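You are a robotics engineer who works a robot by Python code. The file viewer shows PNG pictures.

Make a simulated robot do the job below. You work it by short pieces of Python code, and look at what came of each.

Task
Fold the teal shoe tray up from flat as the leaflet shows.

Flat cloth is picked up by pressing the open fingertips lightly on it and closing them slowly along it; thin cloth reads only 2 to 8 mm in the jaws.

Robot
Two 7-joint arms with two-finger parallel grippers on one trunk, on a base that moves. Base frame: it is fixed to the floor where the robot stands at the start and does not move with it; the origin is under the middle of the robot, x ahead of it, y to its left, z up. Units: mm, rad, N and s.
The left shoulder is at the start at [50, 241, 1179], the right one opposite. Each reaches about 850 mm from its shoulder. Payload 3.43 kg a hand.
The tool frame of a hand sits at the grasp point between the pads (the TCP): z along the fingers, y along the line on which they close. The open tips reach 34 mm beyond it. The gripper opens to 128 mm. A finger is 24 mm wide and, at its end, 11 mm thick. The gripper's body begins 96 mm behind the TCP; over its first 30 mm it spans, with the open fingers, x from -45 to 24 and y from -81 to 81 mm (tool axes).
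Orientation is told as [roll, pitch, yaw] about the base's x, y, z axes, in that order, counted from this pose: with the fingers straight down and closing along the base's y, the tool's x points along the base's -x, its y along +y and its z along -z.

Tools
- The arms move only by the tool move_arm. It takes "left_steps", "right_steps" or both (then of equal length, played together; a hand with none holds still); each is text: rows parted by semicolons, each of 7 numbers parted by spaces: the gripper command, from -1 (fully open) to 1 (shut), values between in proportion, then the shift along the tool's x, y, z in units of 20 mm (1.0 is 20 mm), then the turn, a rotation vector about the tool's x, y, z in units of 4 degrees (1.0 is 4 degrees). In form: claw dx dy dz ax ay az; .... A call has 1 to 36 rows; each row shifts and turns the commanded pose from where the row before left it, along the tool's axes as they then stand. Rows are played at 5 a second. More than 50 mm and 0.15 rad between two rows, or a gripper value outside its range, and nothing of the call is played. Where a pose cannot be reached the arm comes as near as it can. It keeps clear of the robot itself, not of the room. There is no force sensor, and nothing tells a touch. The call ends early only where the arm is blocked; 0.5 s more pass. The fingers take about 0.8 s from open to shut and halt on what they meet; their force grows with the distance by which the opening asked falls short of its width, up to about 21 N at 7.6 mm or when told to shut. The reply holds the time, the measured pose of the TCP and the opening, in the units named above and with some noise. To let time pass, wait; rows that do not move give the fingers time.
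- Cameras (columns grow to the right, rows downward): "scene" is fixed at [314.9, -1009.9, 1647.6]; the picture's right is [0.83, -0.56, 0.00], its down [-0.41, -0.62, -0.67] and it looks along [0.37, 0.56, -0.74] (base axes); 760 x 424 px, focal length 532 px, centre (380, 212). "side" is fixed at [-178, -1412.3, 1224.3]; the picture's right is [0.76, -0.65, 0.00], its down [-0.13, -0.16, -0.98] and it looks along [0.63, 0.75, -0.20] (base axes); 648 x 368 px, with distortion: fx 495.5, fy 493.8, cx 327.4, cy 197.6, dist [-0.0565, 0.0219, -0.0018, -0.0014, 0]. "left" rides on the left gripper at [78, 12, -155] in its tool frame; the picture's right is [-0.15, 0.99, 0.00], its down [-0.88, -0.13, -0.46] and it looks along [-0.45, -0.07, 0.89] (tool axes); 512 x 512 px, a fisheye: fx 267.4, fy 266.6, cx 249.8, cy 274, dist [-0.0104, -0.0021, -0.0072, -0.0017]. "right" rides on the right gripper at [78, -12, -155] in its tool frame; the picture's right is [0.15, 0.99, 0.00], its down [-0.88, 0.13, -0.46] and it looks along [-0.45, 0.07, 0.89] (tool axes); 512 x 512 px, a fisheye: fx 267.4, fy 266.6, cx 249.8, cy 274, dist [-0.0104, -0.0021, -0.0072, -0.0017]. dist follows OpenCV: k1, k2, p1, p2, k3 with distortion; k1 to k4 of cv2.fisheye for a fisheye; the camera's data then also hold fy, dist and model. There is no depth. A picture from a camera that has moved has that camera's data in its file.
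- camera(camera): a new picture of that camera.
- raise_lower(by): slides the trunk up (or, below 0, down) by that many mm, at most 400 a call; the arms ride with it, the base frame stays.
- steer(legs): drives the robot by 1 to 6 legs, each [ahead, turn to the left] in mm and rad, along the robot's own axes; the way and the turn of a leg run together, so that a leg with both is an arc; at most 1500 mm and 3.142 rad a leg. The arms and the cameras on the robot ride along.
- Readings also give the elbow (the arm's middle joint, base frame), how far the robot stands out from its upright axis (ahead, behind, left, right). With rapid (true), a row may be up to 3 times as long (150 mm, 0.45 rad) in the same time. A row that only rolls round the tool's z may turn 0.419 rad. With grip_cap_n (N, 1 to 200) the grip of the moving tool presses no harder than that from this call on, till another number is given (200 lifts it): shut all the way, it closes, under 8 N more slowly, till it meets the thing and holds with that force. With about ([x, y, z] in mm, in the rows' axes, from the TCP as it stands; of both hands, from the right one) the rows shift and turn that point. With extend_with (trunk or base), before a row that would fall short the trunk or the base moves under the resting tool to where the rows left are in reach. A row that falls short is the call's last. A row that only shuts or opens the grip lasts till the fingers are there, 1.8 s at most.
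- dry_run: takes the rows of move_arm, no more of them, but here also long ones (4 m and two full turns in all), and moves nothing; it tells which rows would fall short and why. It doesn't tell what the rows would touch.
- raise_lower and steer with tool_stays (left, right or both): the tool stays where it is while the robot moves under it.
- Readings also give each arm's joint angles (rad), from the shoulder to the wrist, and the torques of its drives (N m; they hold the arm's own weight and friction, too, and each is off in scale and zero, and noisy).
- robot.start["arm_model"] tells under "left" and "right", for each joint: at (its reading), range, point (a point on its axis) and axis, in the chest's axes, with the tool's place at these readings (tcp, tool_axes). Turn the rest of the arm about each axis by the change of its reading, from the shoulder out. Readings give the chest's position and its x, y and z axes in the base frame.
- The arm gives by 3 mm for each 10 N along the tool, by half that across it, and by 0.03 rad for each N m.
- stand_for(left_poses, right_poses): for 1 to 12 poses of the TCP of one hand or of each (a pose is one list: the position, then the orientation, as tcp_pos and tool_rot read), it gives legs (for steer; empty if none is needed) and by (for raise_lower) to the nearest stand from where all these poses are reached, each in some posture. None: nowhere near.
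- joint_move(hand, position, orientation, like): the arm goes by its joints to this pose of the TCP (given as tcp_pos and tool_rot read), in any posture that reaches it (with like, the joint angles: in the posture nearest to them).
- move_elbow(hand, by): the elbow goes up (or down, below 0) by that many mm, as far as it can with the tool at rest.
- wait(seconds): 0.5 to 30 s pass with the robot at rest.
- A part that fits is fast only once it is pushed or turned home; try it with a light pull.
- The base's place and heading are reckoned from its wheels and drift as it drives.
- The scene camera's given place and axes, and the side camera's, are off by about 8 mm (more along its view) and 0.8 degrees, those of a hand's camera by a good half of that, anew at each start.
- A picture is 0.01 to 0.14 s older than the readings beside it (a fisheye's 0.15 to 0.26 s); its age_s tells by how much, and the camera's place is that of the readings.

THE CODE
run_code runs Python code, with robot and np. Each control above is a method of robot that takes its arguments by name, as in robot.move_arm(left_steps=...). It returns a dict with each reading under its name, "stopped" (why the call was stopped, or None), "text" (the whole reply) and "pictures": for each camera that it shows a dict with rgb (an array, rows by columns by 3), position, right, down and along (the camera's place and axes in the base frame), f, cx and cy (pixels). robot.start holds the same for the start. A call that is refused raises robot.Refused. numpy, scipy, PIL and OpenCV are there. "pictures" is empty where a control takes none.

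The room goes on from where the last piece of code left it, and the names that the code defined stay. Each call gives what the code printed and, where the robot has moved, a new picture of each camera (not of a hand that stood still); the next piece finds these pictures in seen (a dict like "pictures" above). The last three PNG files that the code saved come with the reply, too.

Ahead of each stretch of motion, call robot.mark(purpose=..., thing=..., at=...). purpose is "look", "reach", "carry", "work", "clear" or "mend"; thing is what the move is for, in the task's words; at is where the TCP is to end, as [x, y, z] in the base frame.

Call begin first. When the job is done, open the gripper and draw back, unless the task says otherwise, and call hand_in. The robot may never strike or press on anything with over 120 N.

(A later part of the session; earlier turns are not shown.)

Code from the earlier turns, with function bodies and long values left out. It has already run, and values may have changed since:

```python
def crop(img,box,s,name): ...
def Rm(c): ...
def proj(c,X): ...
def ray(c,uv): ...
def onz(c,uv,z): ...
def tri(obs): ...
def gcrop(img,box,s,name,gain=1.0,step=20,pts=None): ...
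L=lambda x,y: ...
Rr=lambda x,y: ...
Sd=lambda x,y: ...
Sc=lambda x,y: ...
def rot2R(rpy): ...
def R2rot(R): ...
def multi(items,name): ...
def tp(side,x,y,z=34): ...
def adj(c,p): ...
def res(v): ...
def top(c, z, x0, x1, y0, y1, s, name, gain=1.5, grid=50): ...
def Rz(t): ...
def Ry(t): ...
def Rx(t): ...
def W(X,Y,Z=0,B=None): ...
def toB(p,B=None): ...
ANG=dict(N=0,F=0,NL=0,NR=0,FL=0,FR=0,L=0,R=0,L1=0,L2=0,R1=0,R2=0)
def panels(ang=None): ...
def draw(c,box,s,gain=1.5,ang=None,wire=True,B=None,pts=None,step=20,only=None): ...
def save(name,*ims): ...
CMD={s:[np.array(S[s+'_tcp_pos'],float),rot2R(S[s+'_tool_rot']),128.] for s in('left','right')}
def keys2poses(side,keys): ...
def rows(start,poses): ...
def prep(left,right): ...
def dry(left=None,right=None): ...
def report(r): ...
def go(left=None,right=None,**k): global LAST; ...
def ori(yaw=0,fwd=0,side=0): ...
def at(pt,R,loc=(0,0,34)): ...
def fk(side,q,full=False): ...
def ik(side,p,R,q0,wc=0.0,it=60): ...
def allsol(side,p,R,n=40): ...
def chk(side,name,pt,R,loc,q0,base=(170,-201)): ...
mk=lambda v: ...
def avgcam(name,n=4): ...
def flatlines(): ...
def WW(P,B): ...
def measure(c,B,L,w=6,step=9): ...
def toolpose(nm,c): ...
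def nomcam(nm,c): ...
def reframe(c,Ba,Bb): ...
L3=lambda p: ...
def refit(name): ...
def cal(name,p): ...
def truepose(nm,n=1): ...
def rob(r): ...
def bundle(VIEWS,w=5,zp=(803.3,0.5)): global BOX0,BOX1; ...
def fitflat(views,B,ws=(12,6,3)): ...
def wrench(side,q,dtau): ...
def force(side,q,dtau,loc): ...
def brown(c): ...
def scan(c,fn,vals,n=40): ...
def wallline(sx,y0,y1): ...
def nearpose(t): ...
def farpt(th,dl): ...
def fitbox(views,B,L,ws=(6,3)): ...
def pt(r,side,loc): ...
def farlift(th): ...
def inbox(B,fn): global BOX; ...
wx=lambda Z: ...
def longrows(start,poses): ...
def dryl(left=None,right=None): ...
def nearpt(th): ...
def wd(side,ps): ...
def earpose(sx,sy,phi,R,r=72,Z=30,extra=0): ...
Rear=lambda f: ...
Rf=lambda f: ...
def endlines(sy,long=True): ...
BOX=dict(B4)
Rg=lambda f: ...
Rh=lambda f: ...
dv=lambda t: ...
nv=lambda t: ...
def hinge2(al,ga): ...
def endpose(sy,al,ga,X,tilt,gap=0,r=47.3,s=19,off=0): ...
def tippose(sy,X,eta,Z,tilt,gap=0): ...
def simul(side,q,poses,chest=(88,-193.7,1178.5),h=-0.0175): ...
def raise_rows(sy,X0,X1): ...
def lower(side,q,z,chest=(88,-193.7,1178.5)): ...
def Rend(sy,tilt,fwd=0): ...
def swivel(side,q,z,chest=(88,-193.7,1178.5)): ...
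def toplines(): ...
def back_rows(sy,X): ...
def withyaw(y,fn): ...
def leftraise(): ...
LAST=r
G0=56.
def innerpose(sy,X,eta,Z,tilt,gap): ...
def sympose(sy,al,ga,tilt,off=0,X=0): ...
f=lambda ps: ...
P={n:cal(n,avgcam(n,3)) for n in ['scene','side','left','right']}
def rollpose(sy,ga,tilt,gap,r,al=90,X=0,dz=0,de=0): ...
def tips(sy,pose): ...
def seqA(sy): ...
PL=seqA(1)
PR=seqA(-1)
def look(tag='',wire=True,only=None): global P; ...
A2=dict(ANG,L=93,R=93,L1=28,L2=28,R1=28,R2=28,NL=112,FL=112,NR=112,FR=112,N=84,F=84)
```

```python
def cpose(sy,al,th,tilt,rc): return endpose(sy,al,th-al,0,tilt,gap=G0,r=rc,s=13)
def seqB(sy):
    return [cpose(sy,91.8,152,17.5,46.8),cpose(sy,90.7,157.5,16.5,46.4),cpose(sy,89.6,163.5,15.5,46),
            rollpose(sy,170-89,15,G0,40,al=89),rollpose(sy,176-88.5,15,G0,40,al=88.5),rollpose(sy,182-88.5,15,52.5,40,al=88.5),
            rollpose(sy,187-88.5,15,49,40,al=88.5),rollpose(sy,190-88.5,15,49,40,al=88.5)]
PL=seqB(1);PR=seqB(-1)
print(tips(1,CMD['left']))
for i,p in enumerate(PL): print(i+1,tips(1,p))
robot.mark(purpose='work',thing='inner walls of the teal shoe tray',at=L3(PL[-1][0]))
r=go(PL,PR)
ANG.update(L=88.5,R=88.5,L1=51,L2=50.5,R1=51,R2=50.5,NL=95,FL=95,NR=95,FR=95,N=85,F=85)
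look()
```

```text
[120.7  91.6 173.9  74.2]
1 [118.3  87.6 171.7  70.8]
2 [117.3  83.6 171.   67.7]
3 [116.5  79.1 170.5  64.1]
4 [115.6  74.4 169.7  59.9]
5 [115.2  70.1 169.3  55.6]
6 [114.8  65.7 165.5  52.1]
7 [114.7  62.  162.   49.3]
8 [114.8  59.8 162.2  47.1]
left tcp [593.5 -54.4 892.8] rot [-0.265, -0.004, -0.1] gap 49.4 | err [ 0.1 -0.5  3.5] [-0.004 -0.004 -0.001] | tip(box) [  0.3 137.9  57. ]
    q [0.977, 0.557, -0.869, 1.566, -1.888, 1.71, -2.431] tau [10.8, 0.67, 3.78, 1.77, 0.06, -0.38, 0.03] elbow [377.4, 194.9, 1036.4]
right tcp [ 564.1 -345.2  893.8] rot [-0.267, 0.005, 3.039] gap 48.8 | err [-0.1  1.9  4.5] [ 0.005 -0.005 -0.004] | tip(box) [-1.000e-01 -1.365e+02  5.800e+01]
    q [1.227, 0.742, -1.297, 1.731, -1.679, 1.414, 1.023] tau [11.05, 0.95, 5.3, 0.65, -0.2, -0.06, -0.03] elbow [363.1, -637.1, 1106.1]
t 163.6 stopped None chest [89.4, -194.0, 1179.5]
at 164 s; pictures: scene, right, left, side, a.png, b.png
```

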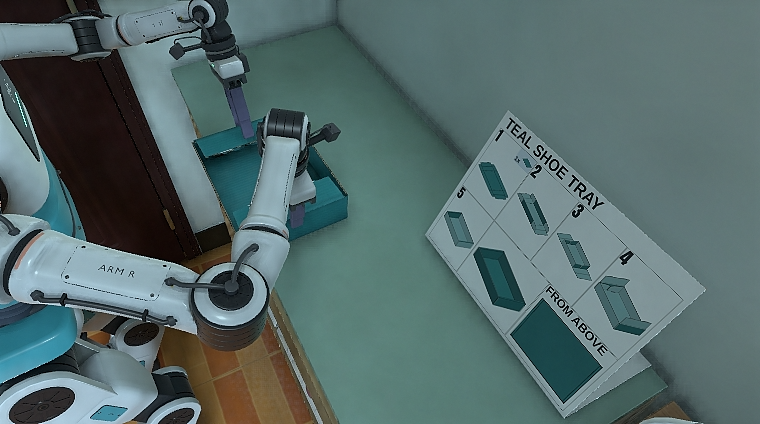

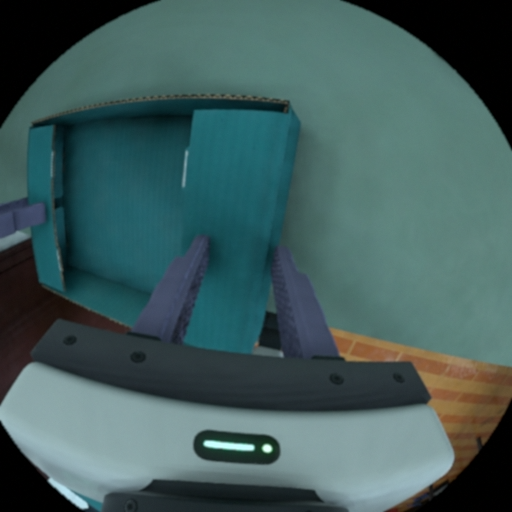

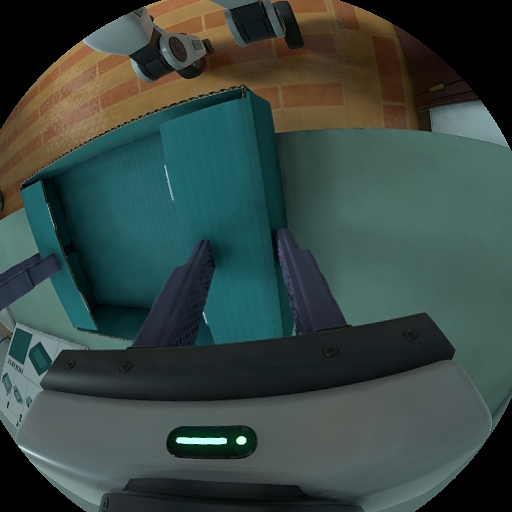

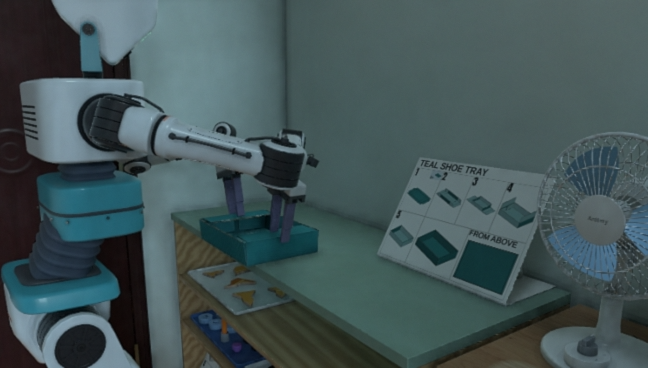

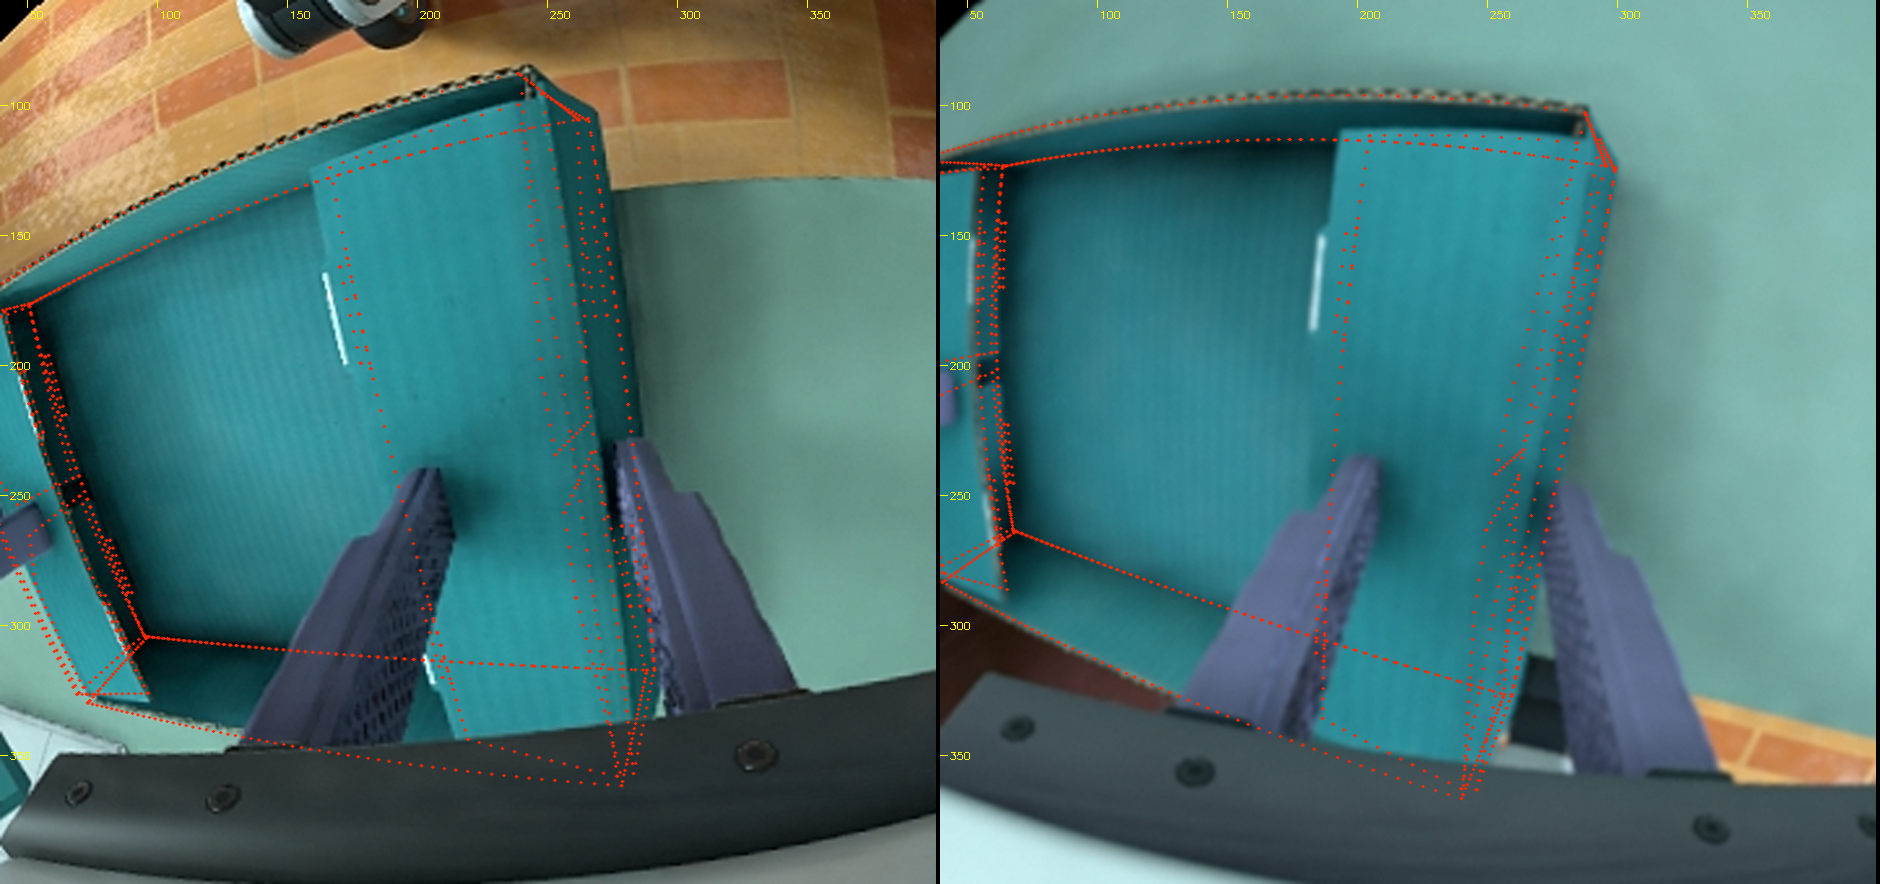

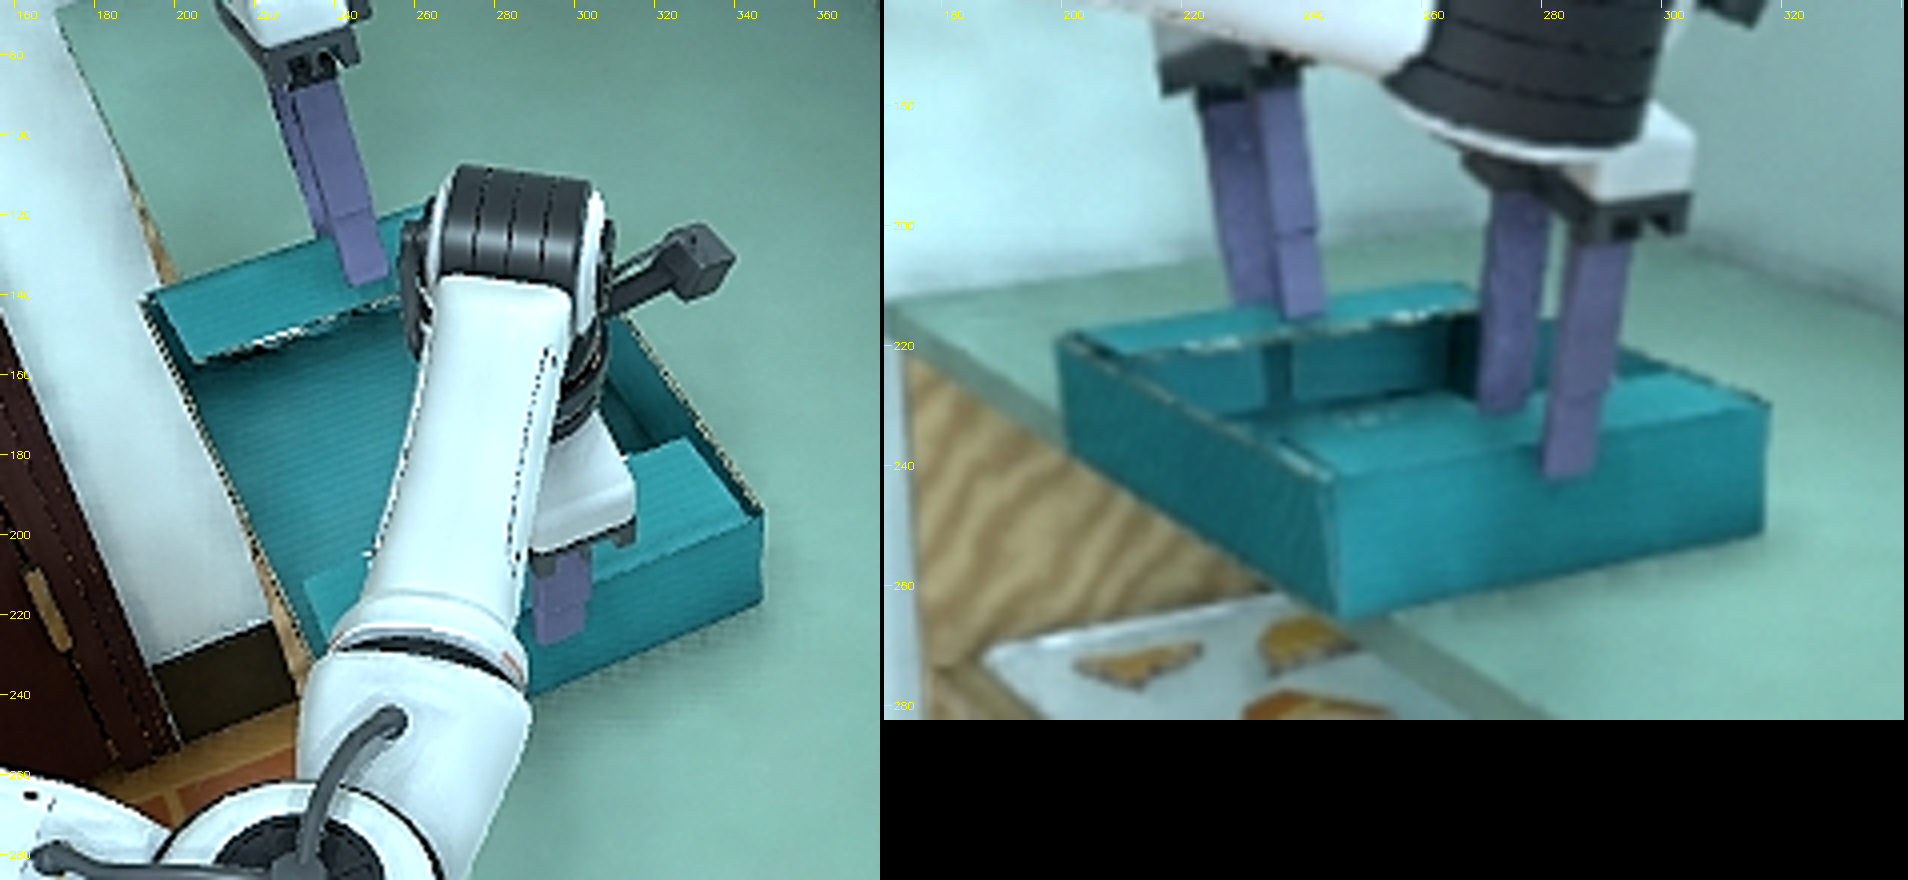

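```python
def seqC(sy):
    T=[(196,40.5,14.5,49,0),(204,41,13.5,49,0),(212,41.5,12,45.5,0),(222,43,9.5,42,0),(231,45,7,38.5,0),(239,47.5,4.5,35,0),(246,49.5,2.5,30.5,0),(252,50.5,1,26,0),(257,51,0,21.5,0.5),(262,51,0,17,1.5),(266.5,51,0,13,2)]
    o=[rollpose(sy,th-89.5,t,g,r,al=89.5,dz=dz) for th,r,t,g,dz in T]
    o+=[tippose(sy,0,154.8,12.5,0,8),tippose(sy,0,155,12.5,0,0),tippose(sy,0,155,12.5,0,0),tippose(sy,0,155,12.5,0,0)]
    return o
PL=seqC(1);PR=seqC(-1)
print(tips(1,CMD['left']))
for i,p in enumerate(PL): print(i+1,tips(1,p),p[2])
for s,PP in(('left',PL),('right',PR)):
    o=simul(s,np.array(LAST[s+'_joint angles']),PP)
    for i in (0,6,14): print(s,o[i][0].round(2),o[i][1].round(0),np.round(o[i][2],3))
if dryl(PL,PR):
    robot.mark(purpose='work',thing='inner walls of the teal shoe tray',at=L3(PL[-1][0]))
    r=go(PL,PR)
    ANG.update(L=90,R=90,L1=90,L2=90,R1=90,R2=90,NL=90,FL=90,NR=90,FR=90,N=87,F=87)
    look()
```

```text
[114.8  59.8 162.2  47.1]
1 [113.8  55.2 161.2  42.9] 49
2 [114.8  49.3 162.5  37.8] 49
3 [116.7  43.5 161.2  34. ] 45.5
4 [119.4  36.  160.9  29.1] 42
5 [122.7  29.2 160.9  24.5] 38.5
6 [126.3  22.8 161.2  20.1] 35
7 [130.5  17.8 160.9  16.4] 30.5
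8 [134.9  14.5 160.9  14. ] 26
9 [138.9  12.9 160.4  12.9] 21.5
10 [143.2  12.7 160.2  12.7] 17
11 [147.2  12.4 160.2  12.4] 13
12 [150.8  12.5 158.8  12.5] 8
13 [155.   12.5 155.   12.5] 0
14 [155.   12.5 155.   12.5] 0
15 [155.   12.5 155.   12.5] 0
left [ 0.97  0.55 -0.88  1.55 -1.9   1.71 -2.44] [ 377.  191. 1036.] 0.0
left [ 1.01  0.48 -1.02  1.52 -2.06  1.75 -2.37] [ 389.  169. 1036.] 0.0
left [ 1.01  0.48 -1.04  1.52 -2.09  1.77 -2.37] [ 390.  169. 1037.] 0.0
right [ 1.22  0.73 -1.31  1.71 -1.69  1.42  1.01] [ 362. -632. 1100.] 0.0
right [ 1.25  0.6  -1.42  1.64 -1.81  1.52  1.1 ] [ 385. -599. 1098.] 0.0
right [ 1.26  0.59 -1.44  1.63 -1.83  1.54  1.11] [ 387. -598. 1099.] 0.0
every row is in reach 
left tcp [594.8 -52.9 854.5] rot [-0.026, -0.006, -0.097] gap 23.4 | err [ 0.7 -6.6  5. ] [-0.026 -0.003  0.002] | tip(box) [  1.5 147.6  17.5]
    q [1.018, 0.482, -1.035, 1.532, -2.063, 1.758, -2.354] tau [10.63, 5.6, 3.26, -0.05, -1.31, 1.78, -0.09] elbow [391.9, 166.6, 1037.5]
right tcp [ 563.3 -349.1  854.6] rot [-0.023, 0.009, 3.045] gap 22.9 | err [-0.2  5.6  5.1] [ 0.022 -0.011  0.003] | tip(box) [  -0.4 -148.6   17.6]
    q [1.279, 0.602, -1.45, 1.656, -1.812, 1.522, 1.121] tau [10.37, 4.47, 2.75, -0.67, -0.93, 1.66, -0.05] elbow [388.9, -598.3, 1103.4]
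t 166.7 stopped None chest [90.2, -193.4, 1176.0]
at 167 s; pictures: scene, right, left, side, a.png, b.png
```

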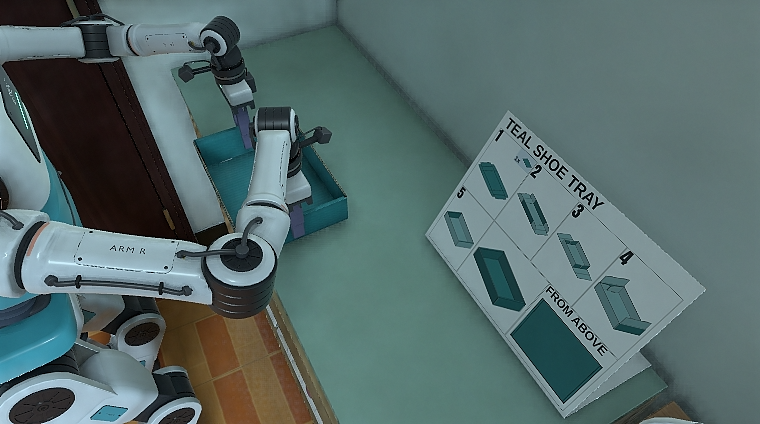

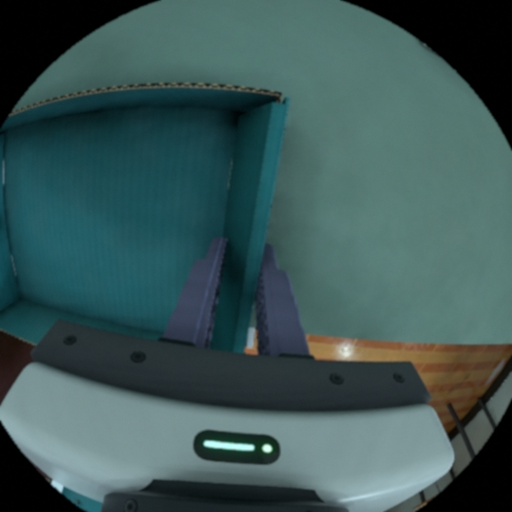

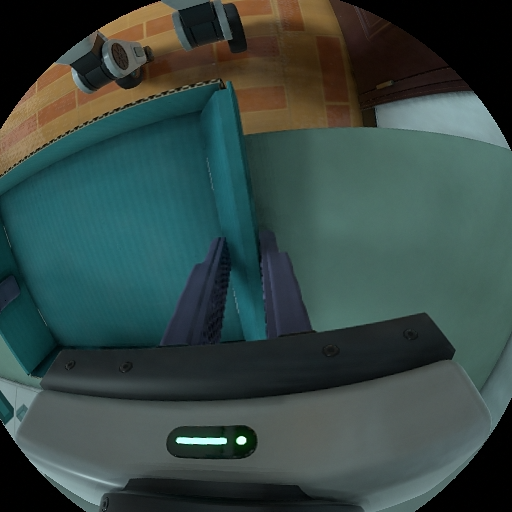

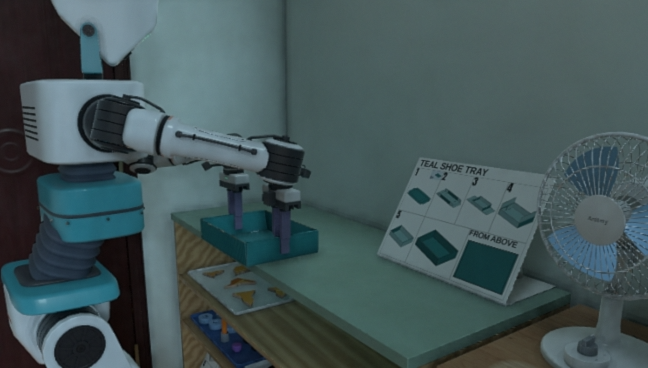

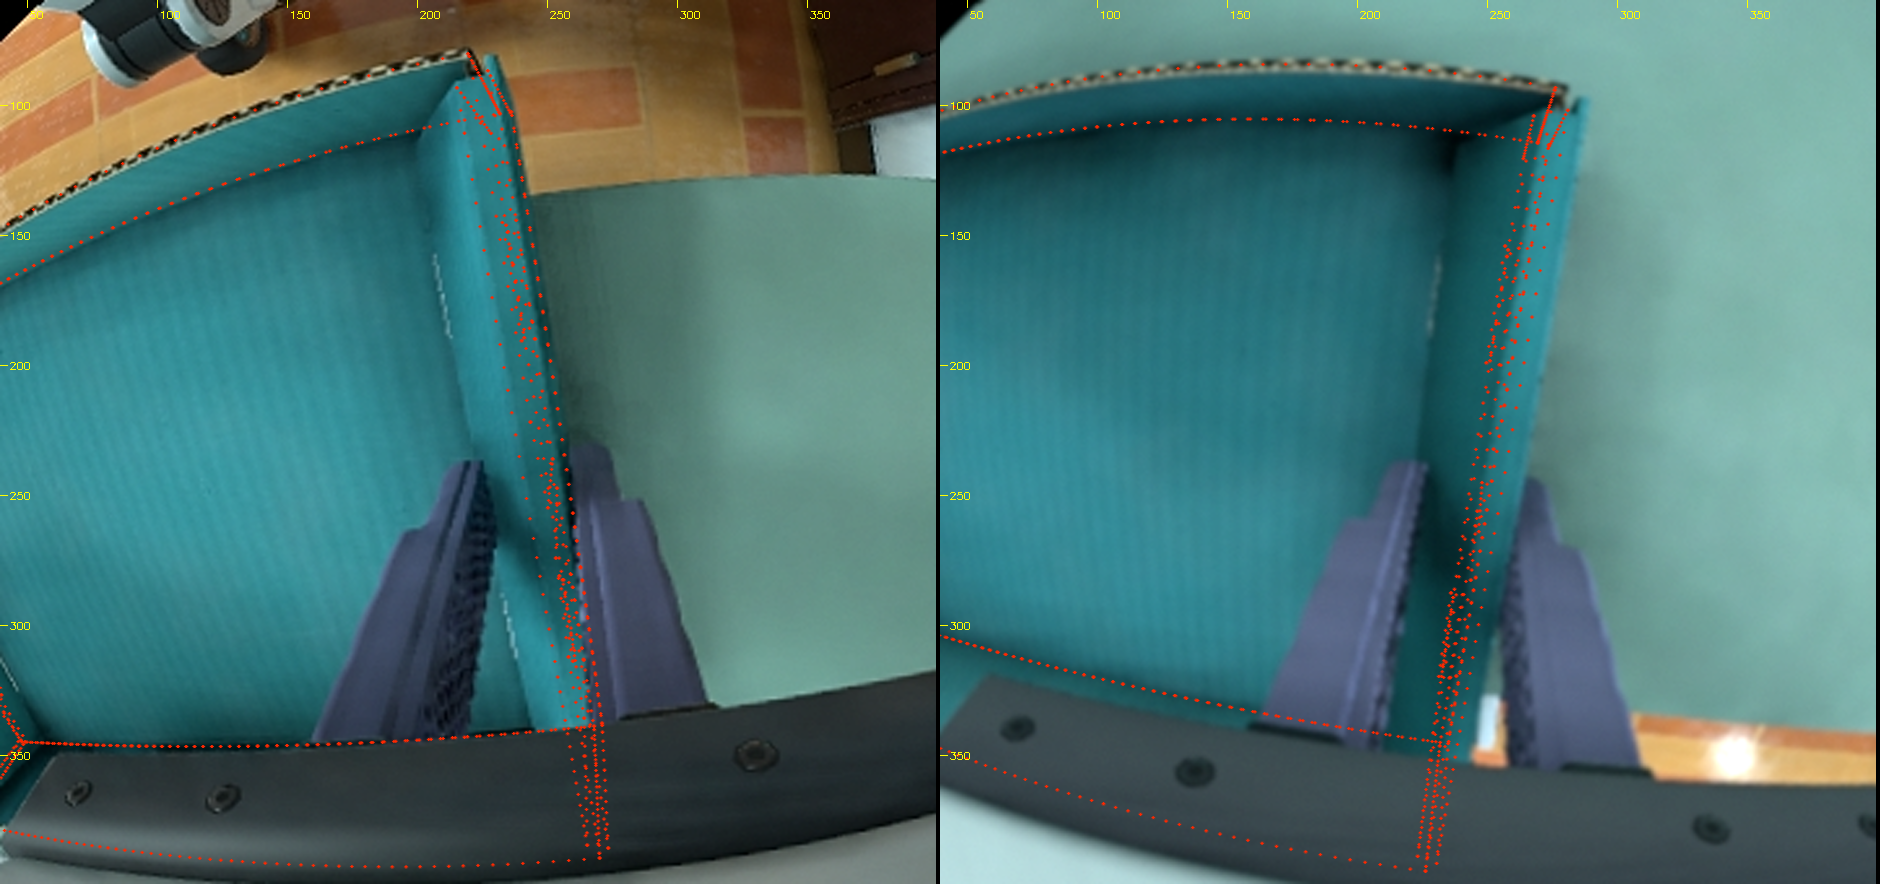

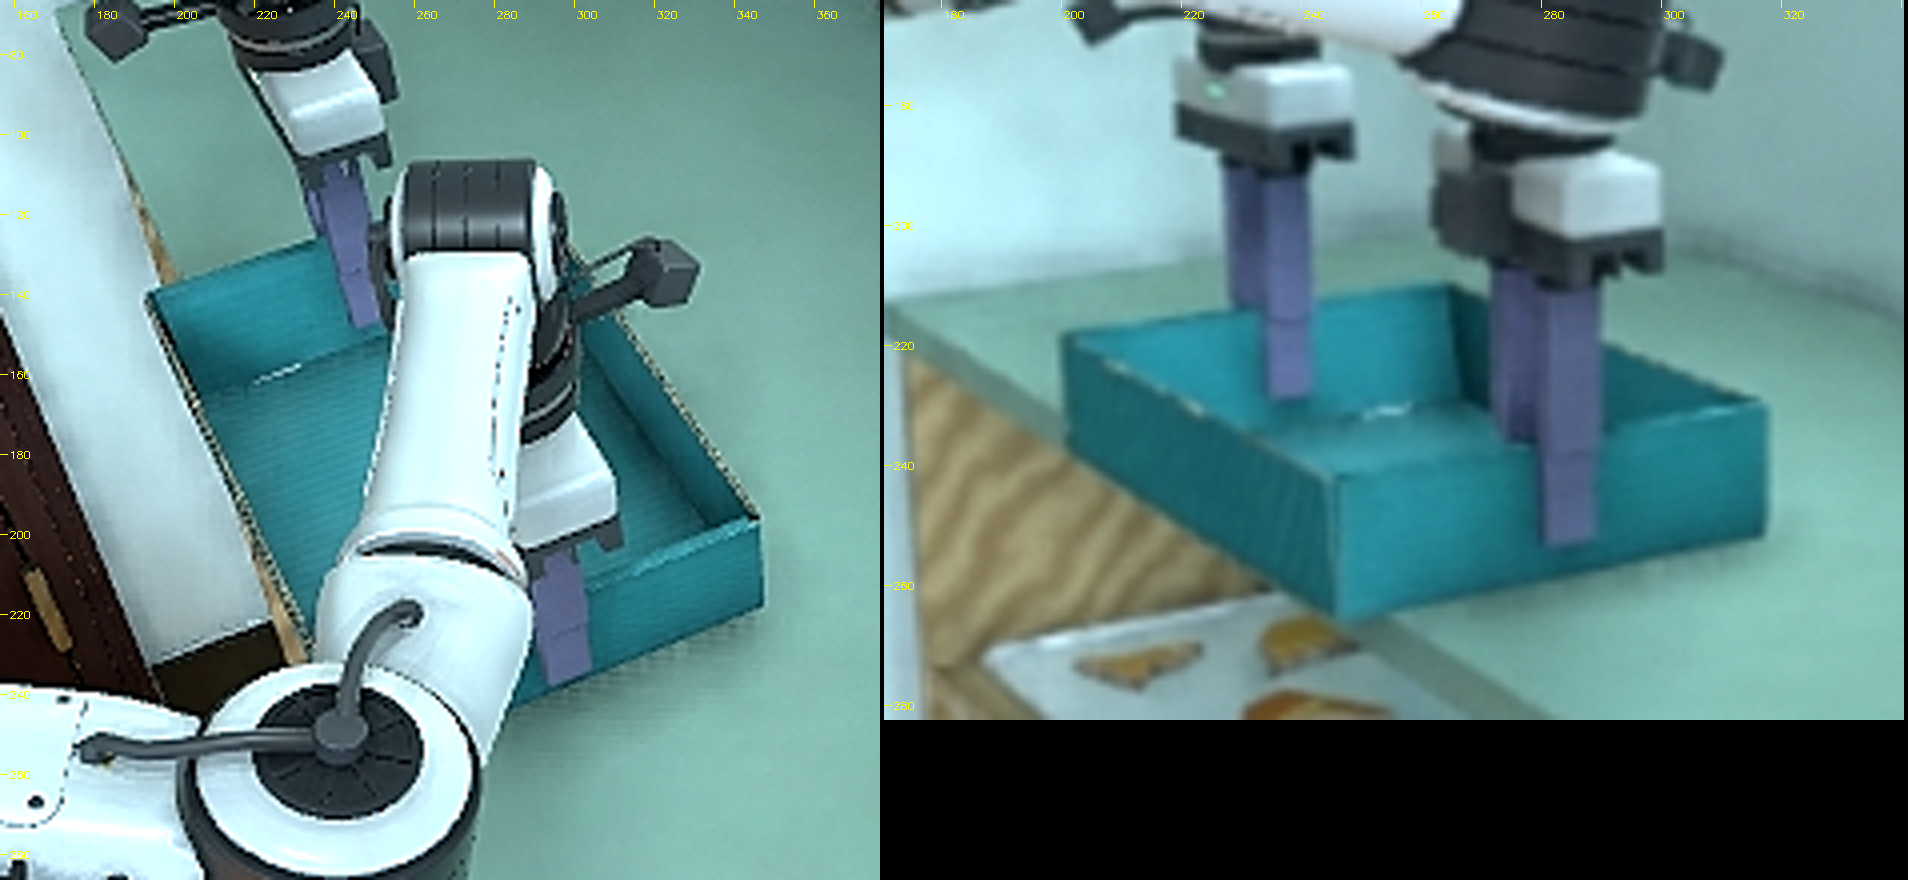

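```python
def seqD(sy): return keys2poses('left' if sy>0 else 'right',[(3,)+tippose(sy,0,156.5,17.5,2.5,0),(6,)+tippose(sy,0,159.5,19.5,5,0)])
PL=seqD(1);PR=seqD(-1)
robot.mark(purpose='work',thing='inner walls of the teal shoe tray',at=L3(PL[-1][0]))
r=go(PL,PR)
look()
```

```text
left tcp [595.3 -44.6 857.2] rot [-0.109, 0.001, -0.1] gap 19.1 | err [ 0.4 -5.8  0.8] [-0.022  0.003 -0.001] | tip(box) [  1.  153.1  20.4]
    q [0.995, 0.531, -0.986, 1.541, -1.998, 1.717, -2.403] tau [13.65, 6.32, 4.68, 0.72, -1.76, 1.78, -0.07] elbow [383.9, 187.5, 1037.0]
right tcp [ 561.3 -355.4  858.9] rot [-0.112, 0.001, 3.047] gap 13.7 | err [-1.4  6.8  2.5] [ 0.025 -0.003  0.004] | tip(box) [  -2.1 -152.1   22.1]
    q [1.253, 0.675, -1.41, 1.689, -1.768, 1.459, 1.07] tau [12.87, 6.67, 5.49, -0.49, -1.25, 2.16, 0.02] elbow [376.5, -619.4, 1103.9]
t 168.4 stopped None chest [90.7, -193.5, 1176.5]
at 168 s; pictures: scene, right, left, side, a.png, b.png
```

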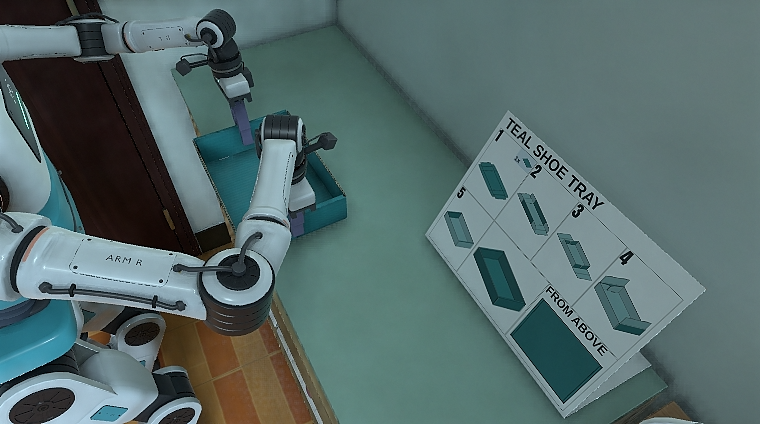

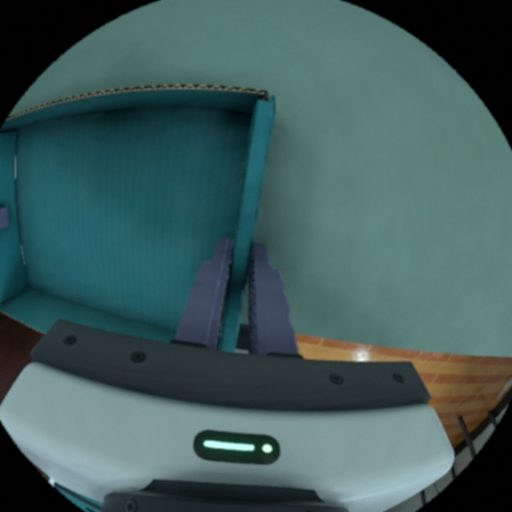

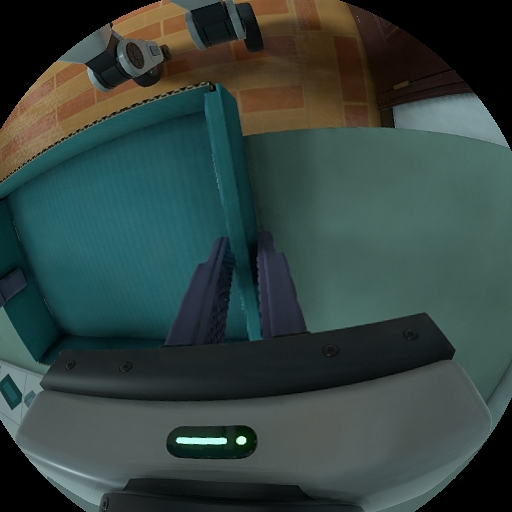

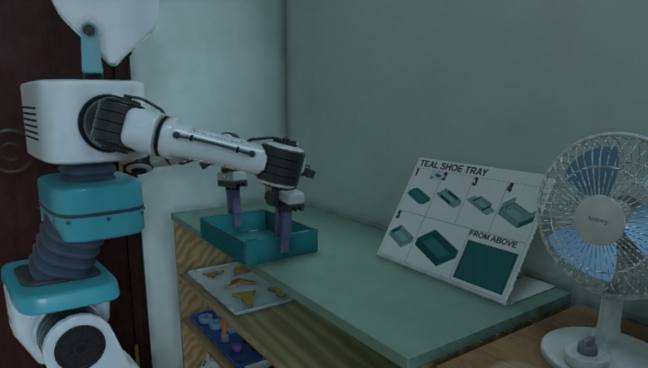

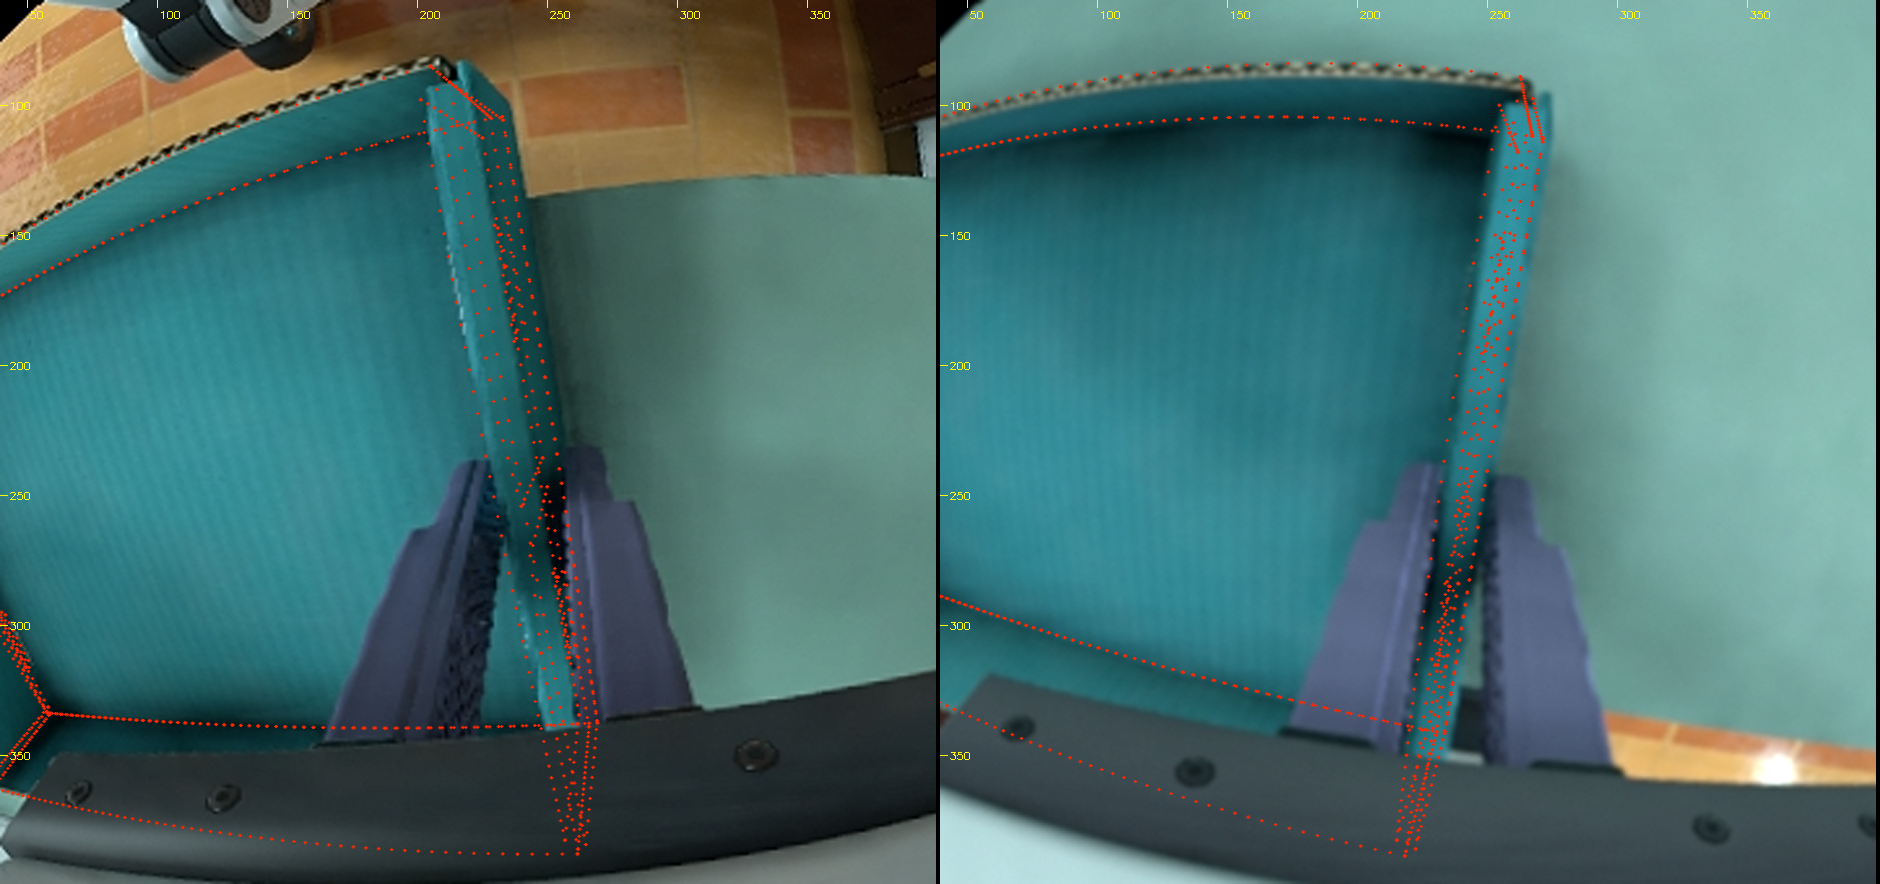

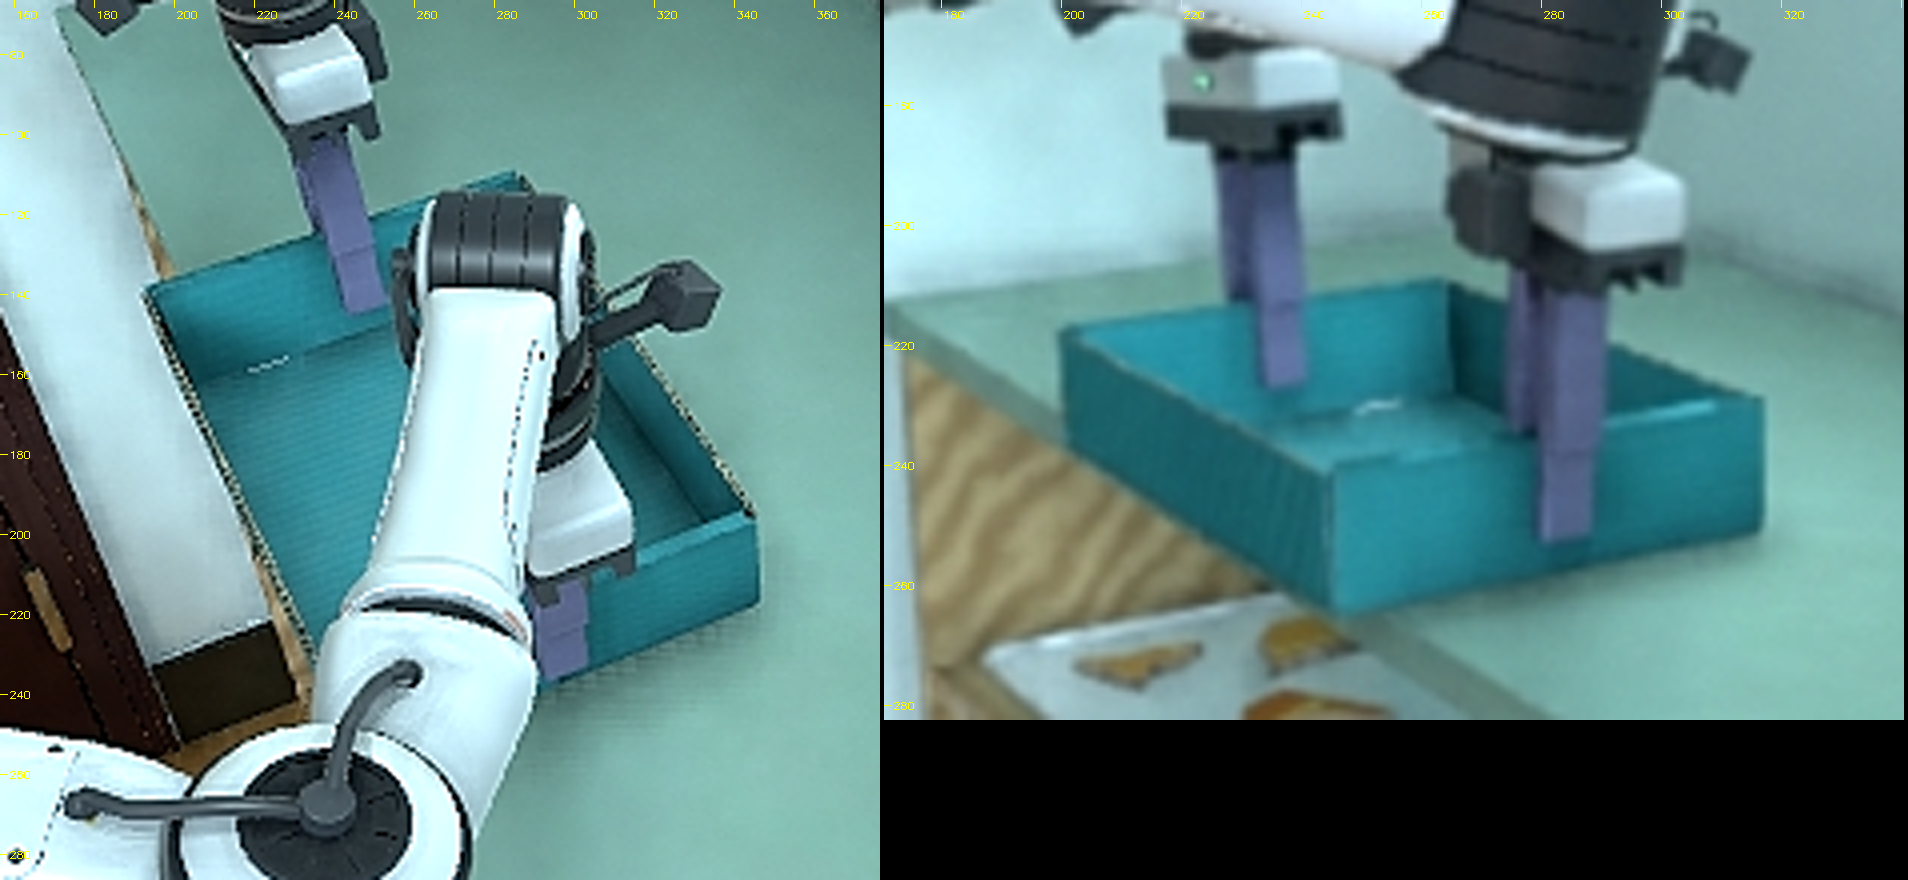

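```python
BOX['y']+=2;BOX['x']+=0.2
save('a.png',draw(P['left'],(180,65,280,205),6.5,gain=2.5,wire=False),draw(P['right'],(215,75,305,215),6.5,gain=2,wire=False))
A2=dict(ANG,L=88,L1=70,L2=99,R=88,R1=62,R2=113,N=87,F=87)
save('b.png',draw(P['left'],(180,65,280,205),6.5,gain=2.5,ang=A2,only=['L','Li','Lta','Ltb','N','floor']),draw(P['right'],(215,75,305,215),6.5,gain=2,ang=A2,only=['R','Ri','Rta','Rtb','F','floor']))
save('c.png',draw(P['left'],(0,170,100,380),4.5,gain=3.5,ang=A2,only=['Ri','Rta','Rtb','Rsa','Rsb']),draw(P['right'],(0,110,100,320),4.5,gain=2.2,ang=A2,only=['Li','Lta','Ltb','Lsa','Lsb']),draw(P['scene'],(185,105,295,180),8,gain=2,ang=A2,only=['Li','Lta','Ltb','Lsa','Lsb']))
for s in('left','right'): print(s,LAST[s+'_finger_gap'],pt(LAST,s,(0,-LAST[s+'_finger_gap']/2,34)),pt(LAST,s,(0,LAST[s+'_finger_gap']/2,34)))
r=robot.camera(camera='scene');print(r['text'][:900])
```

```text
left 19.1 [  1.  141.6  21.4] [  1.  160.6  19.4]
right 13.7 [  -2.1 -147.3   22.9] [  -2.1 -160.9   21.3]
taken
at 168 s; pictures: a.png, b.png, c.png
```

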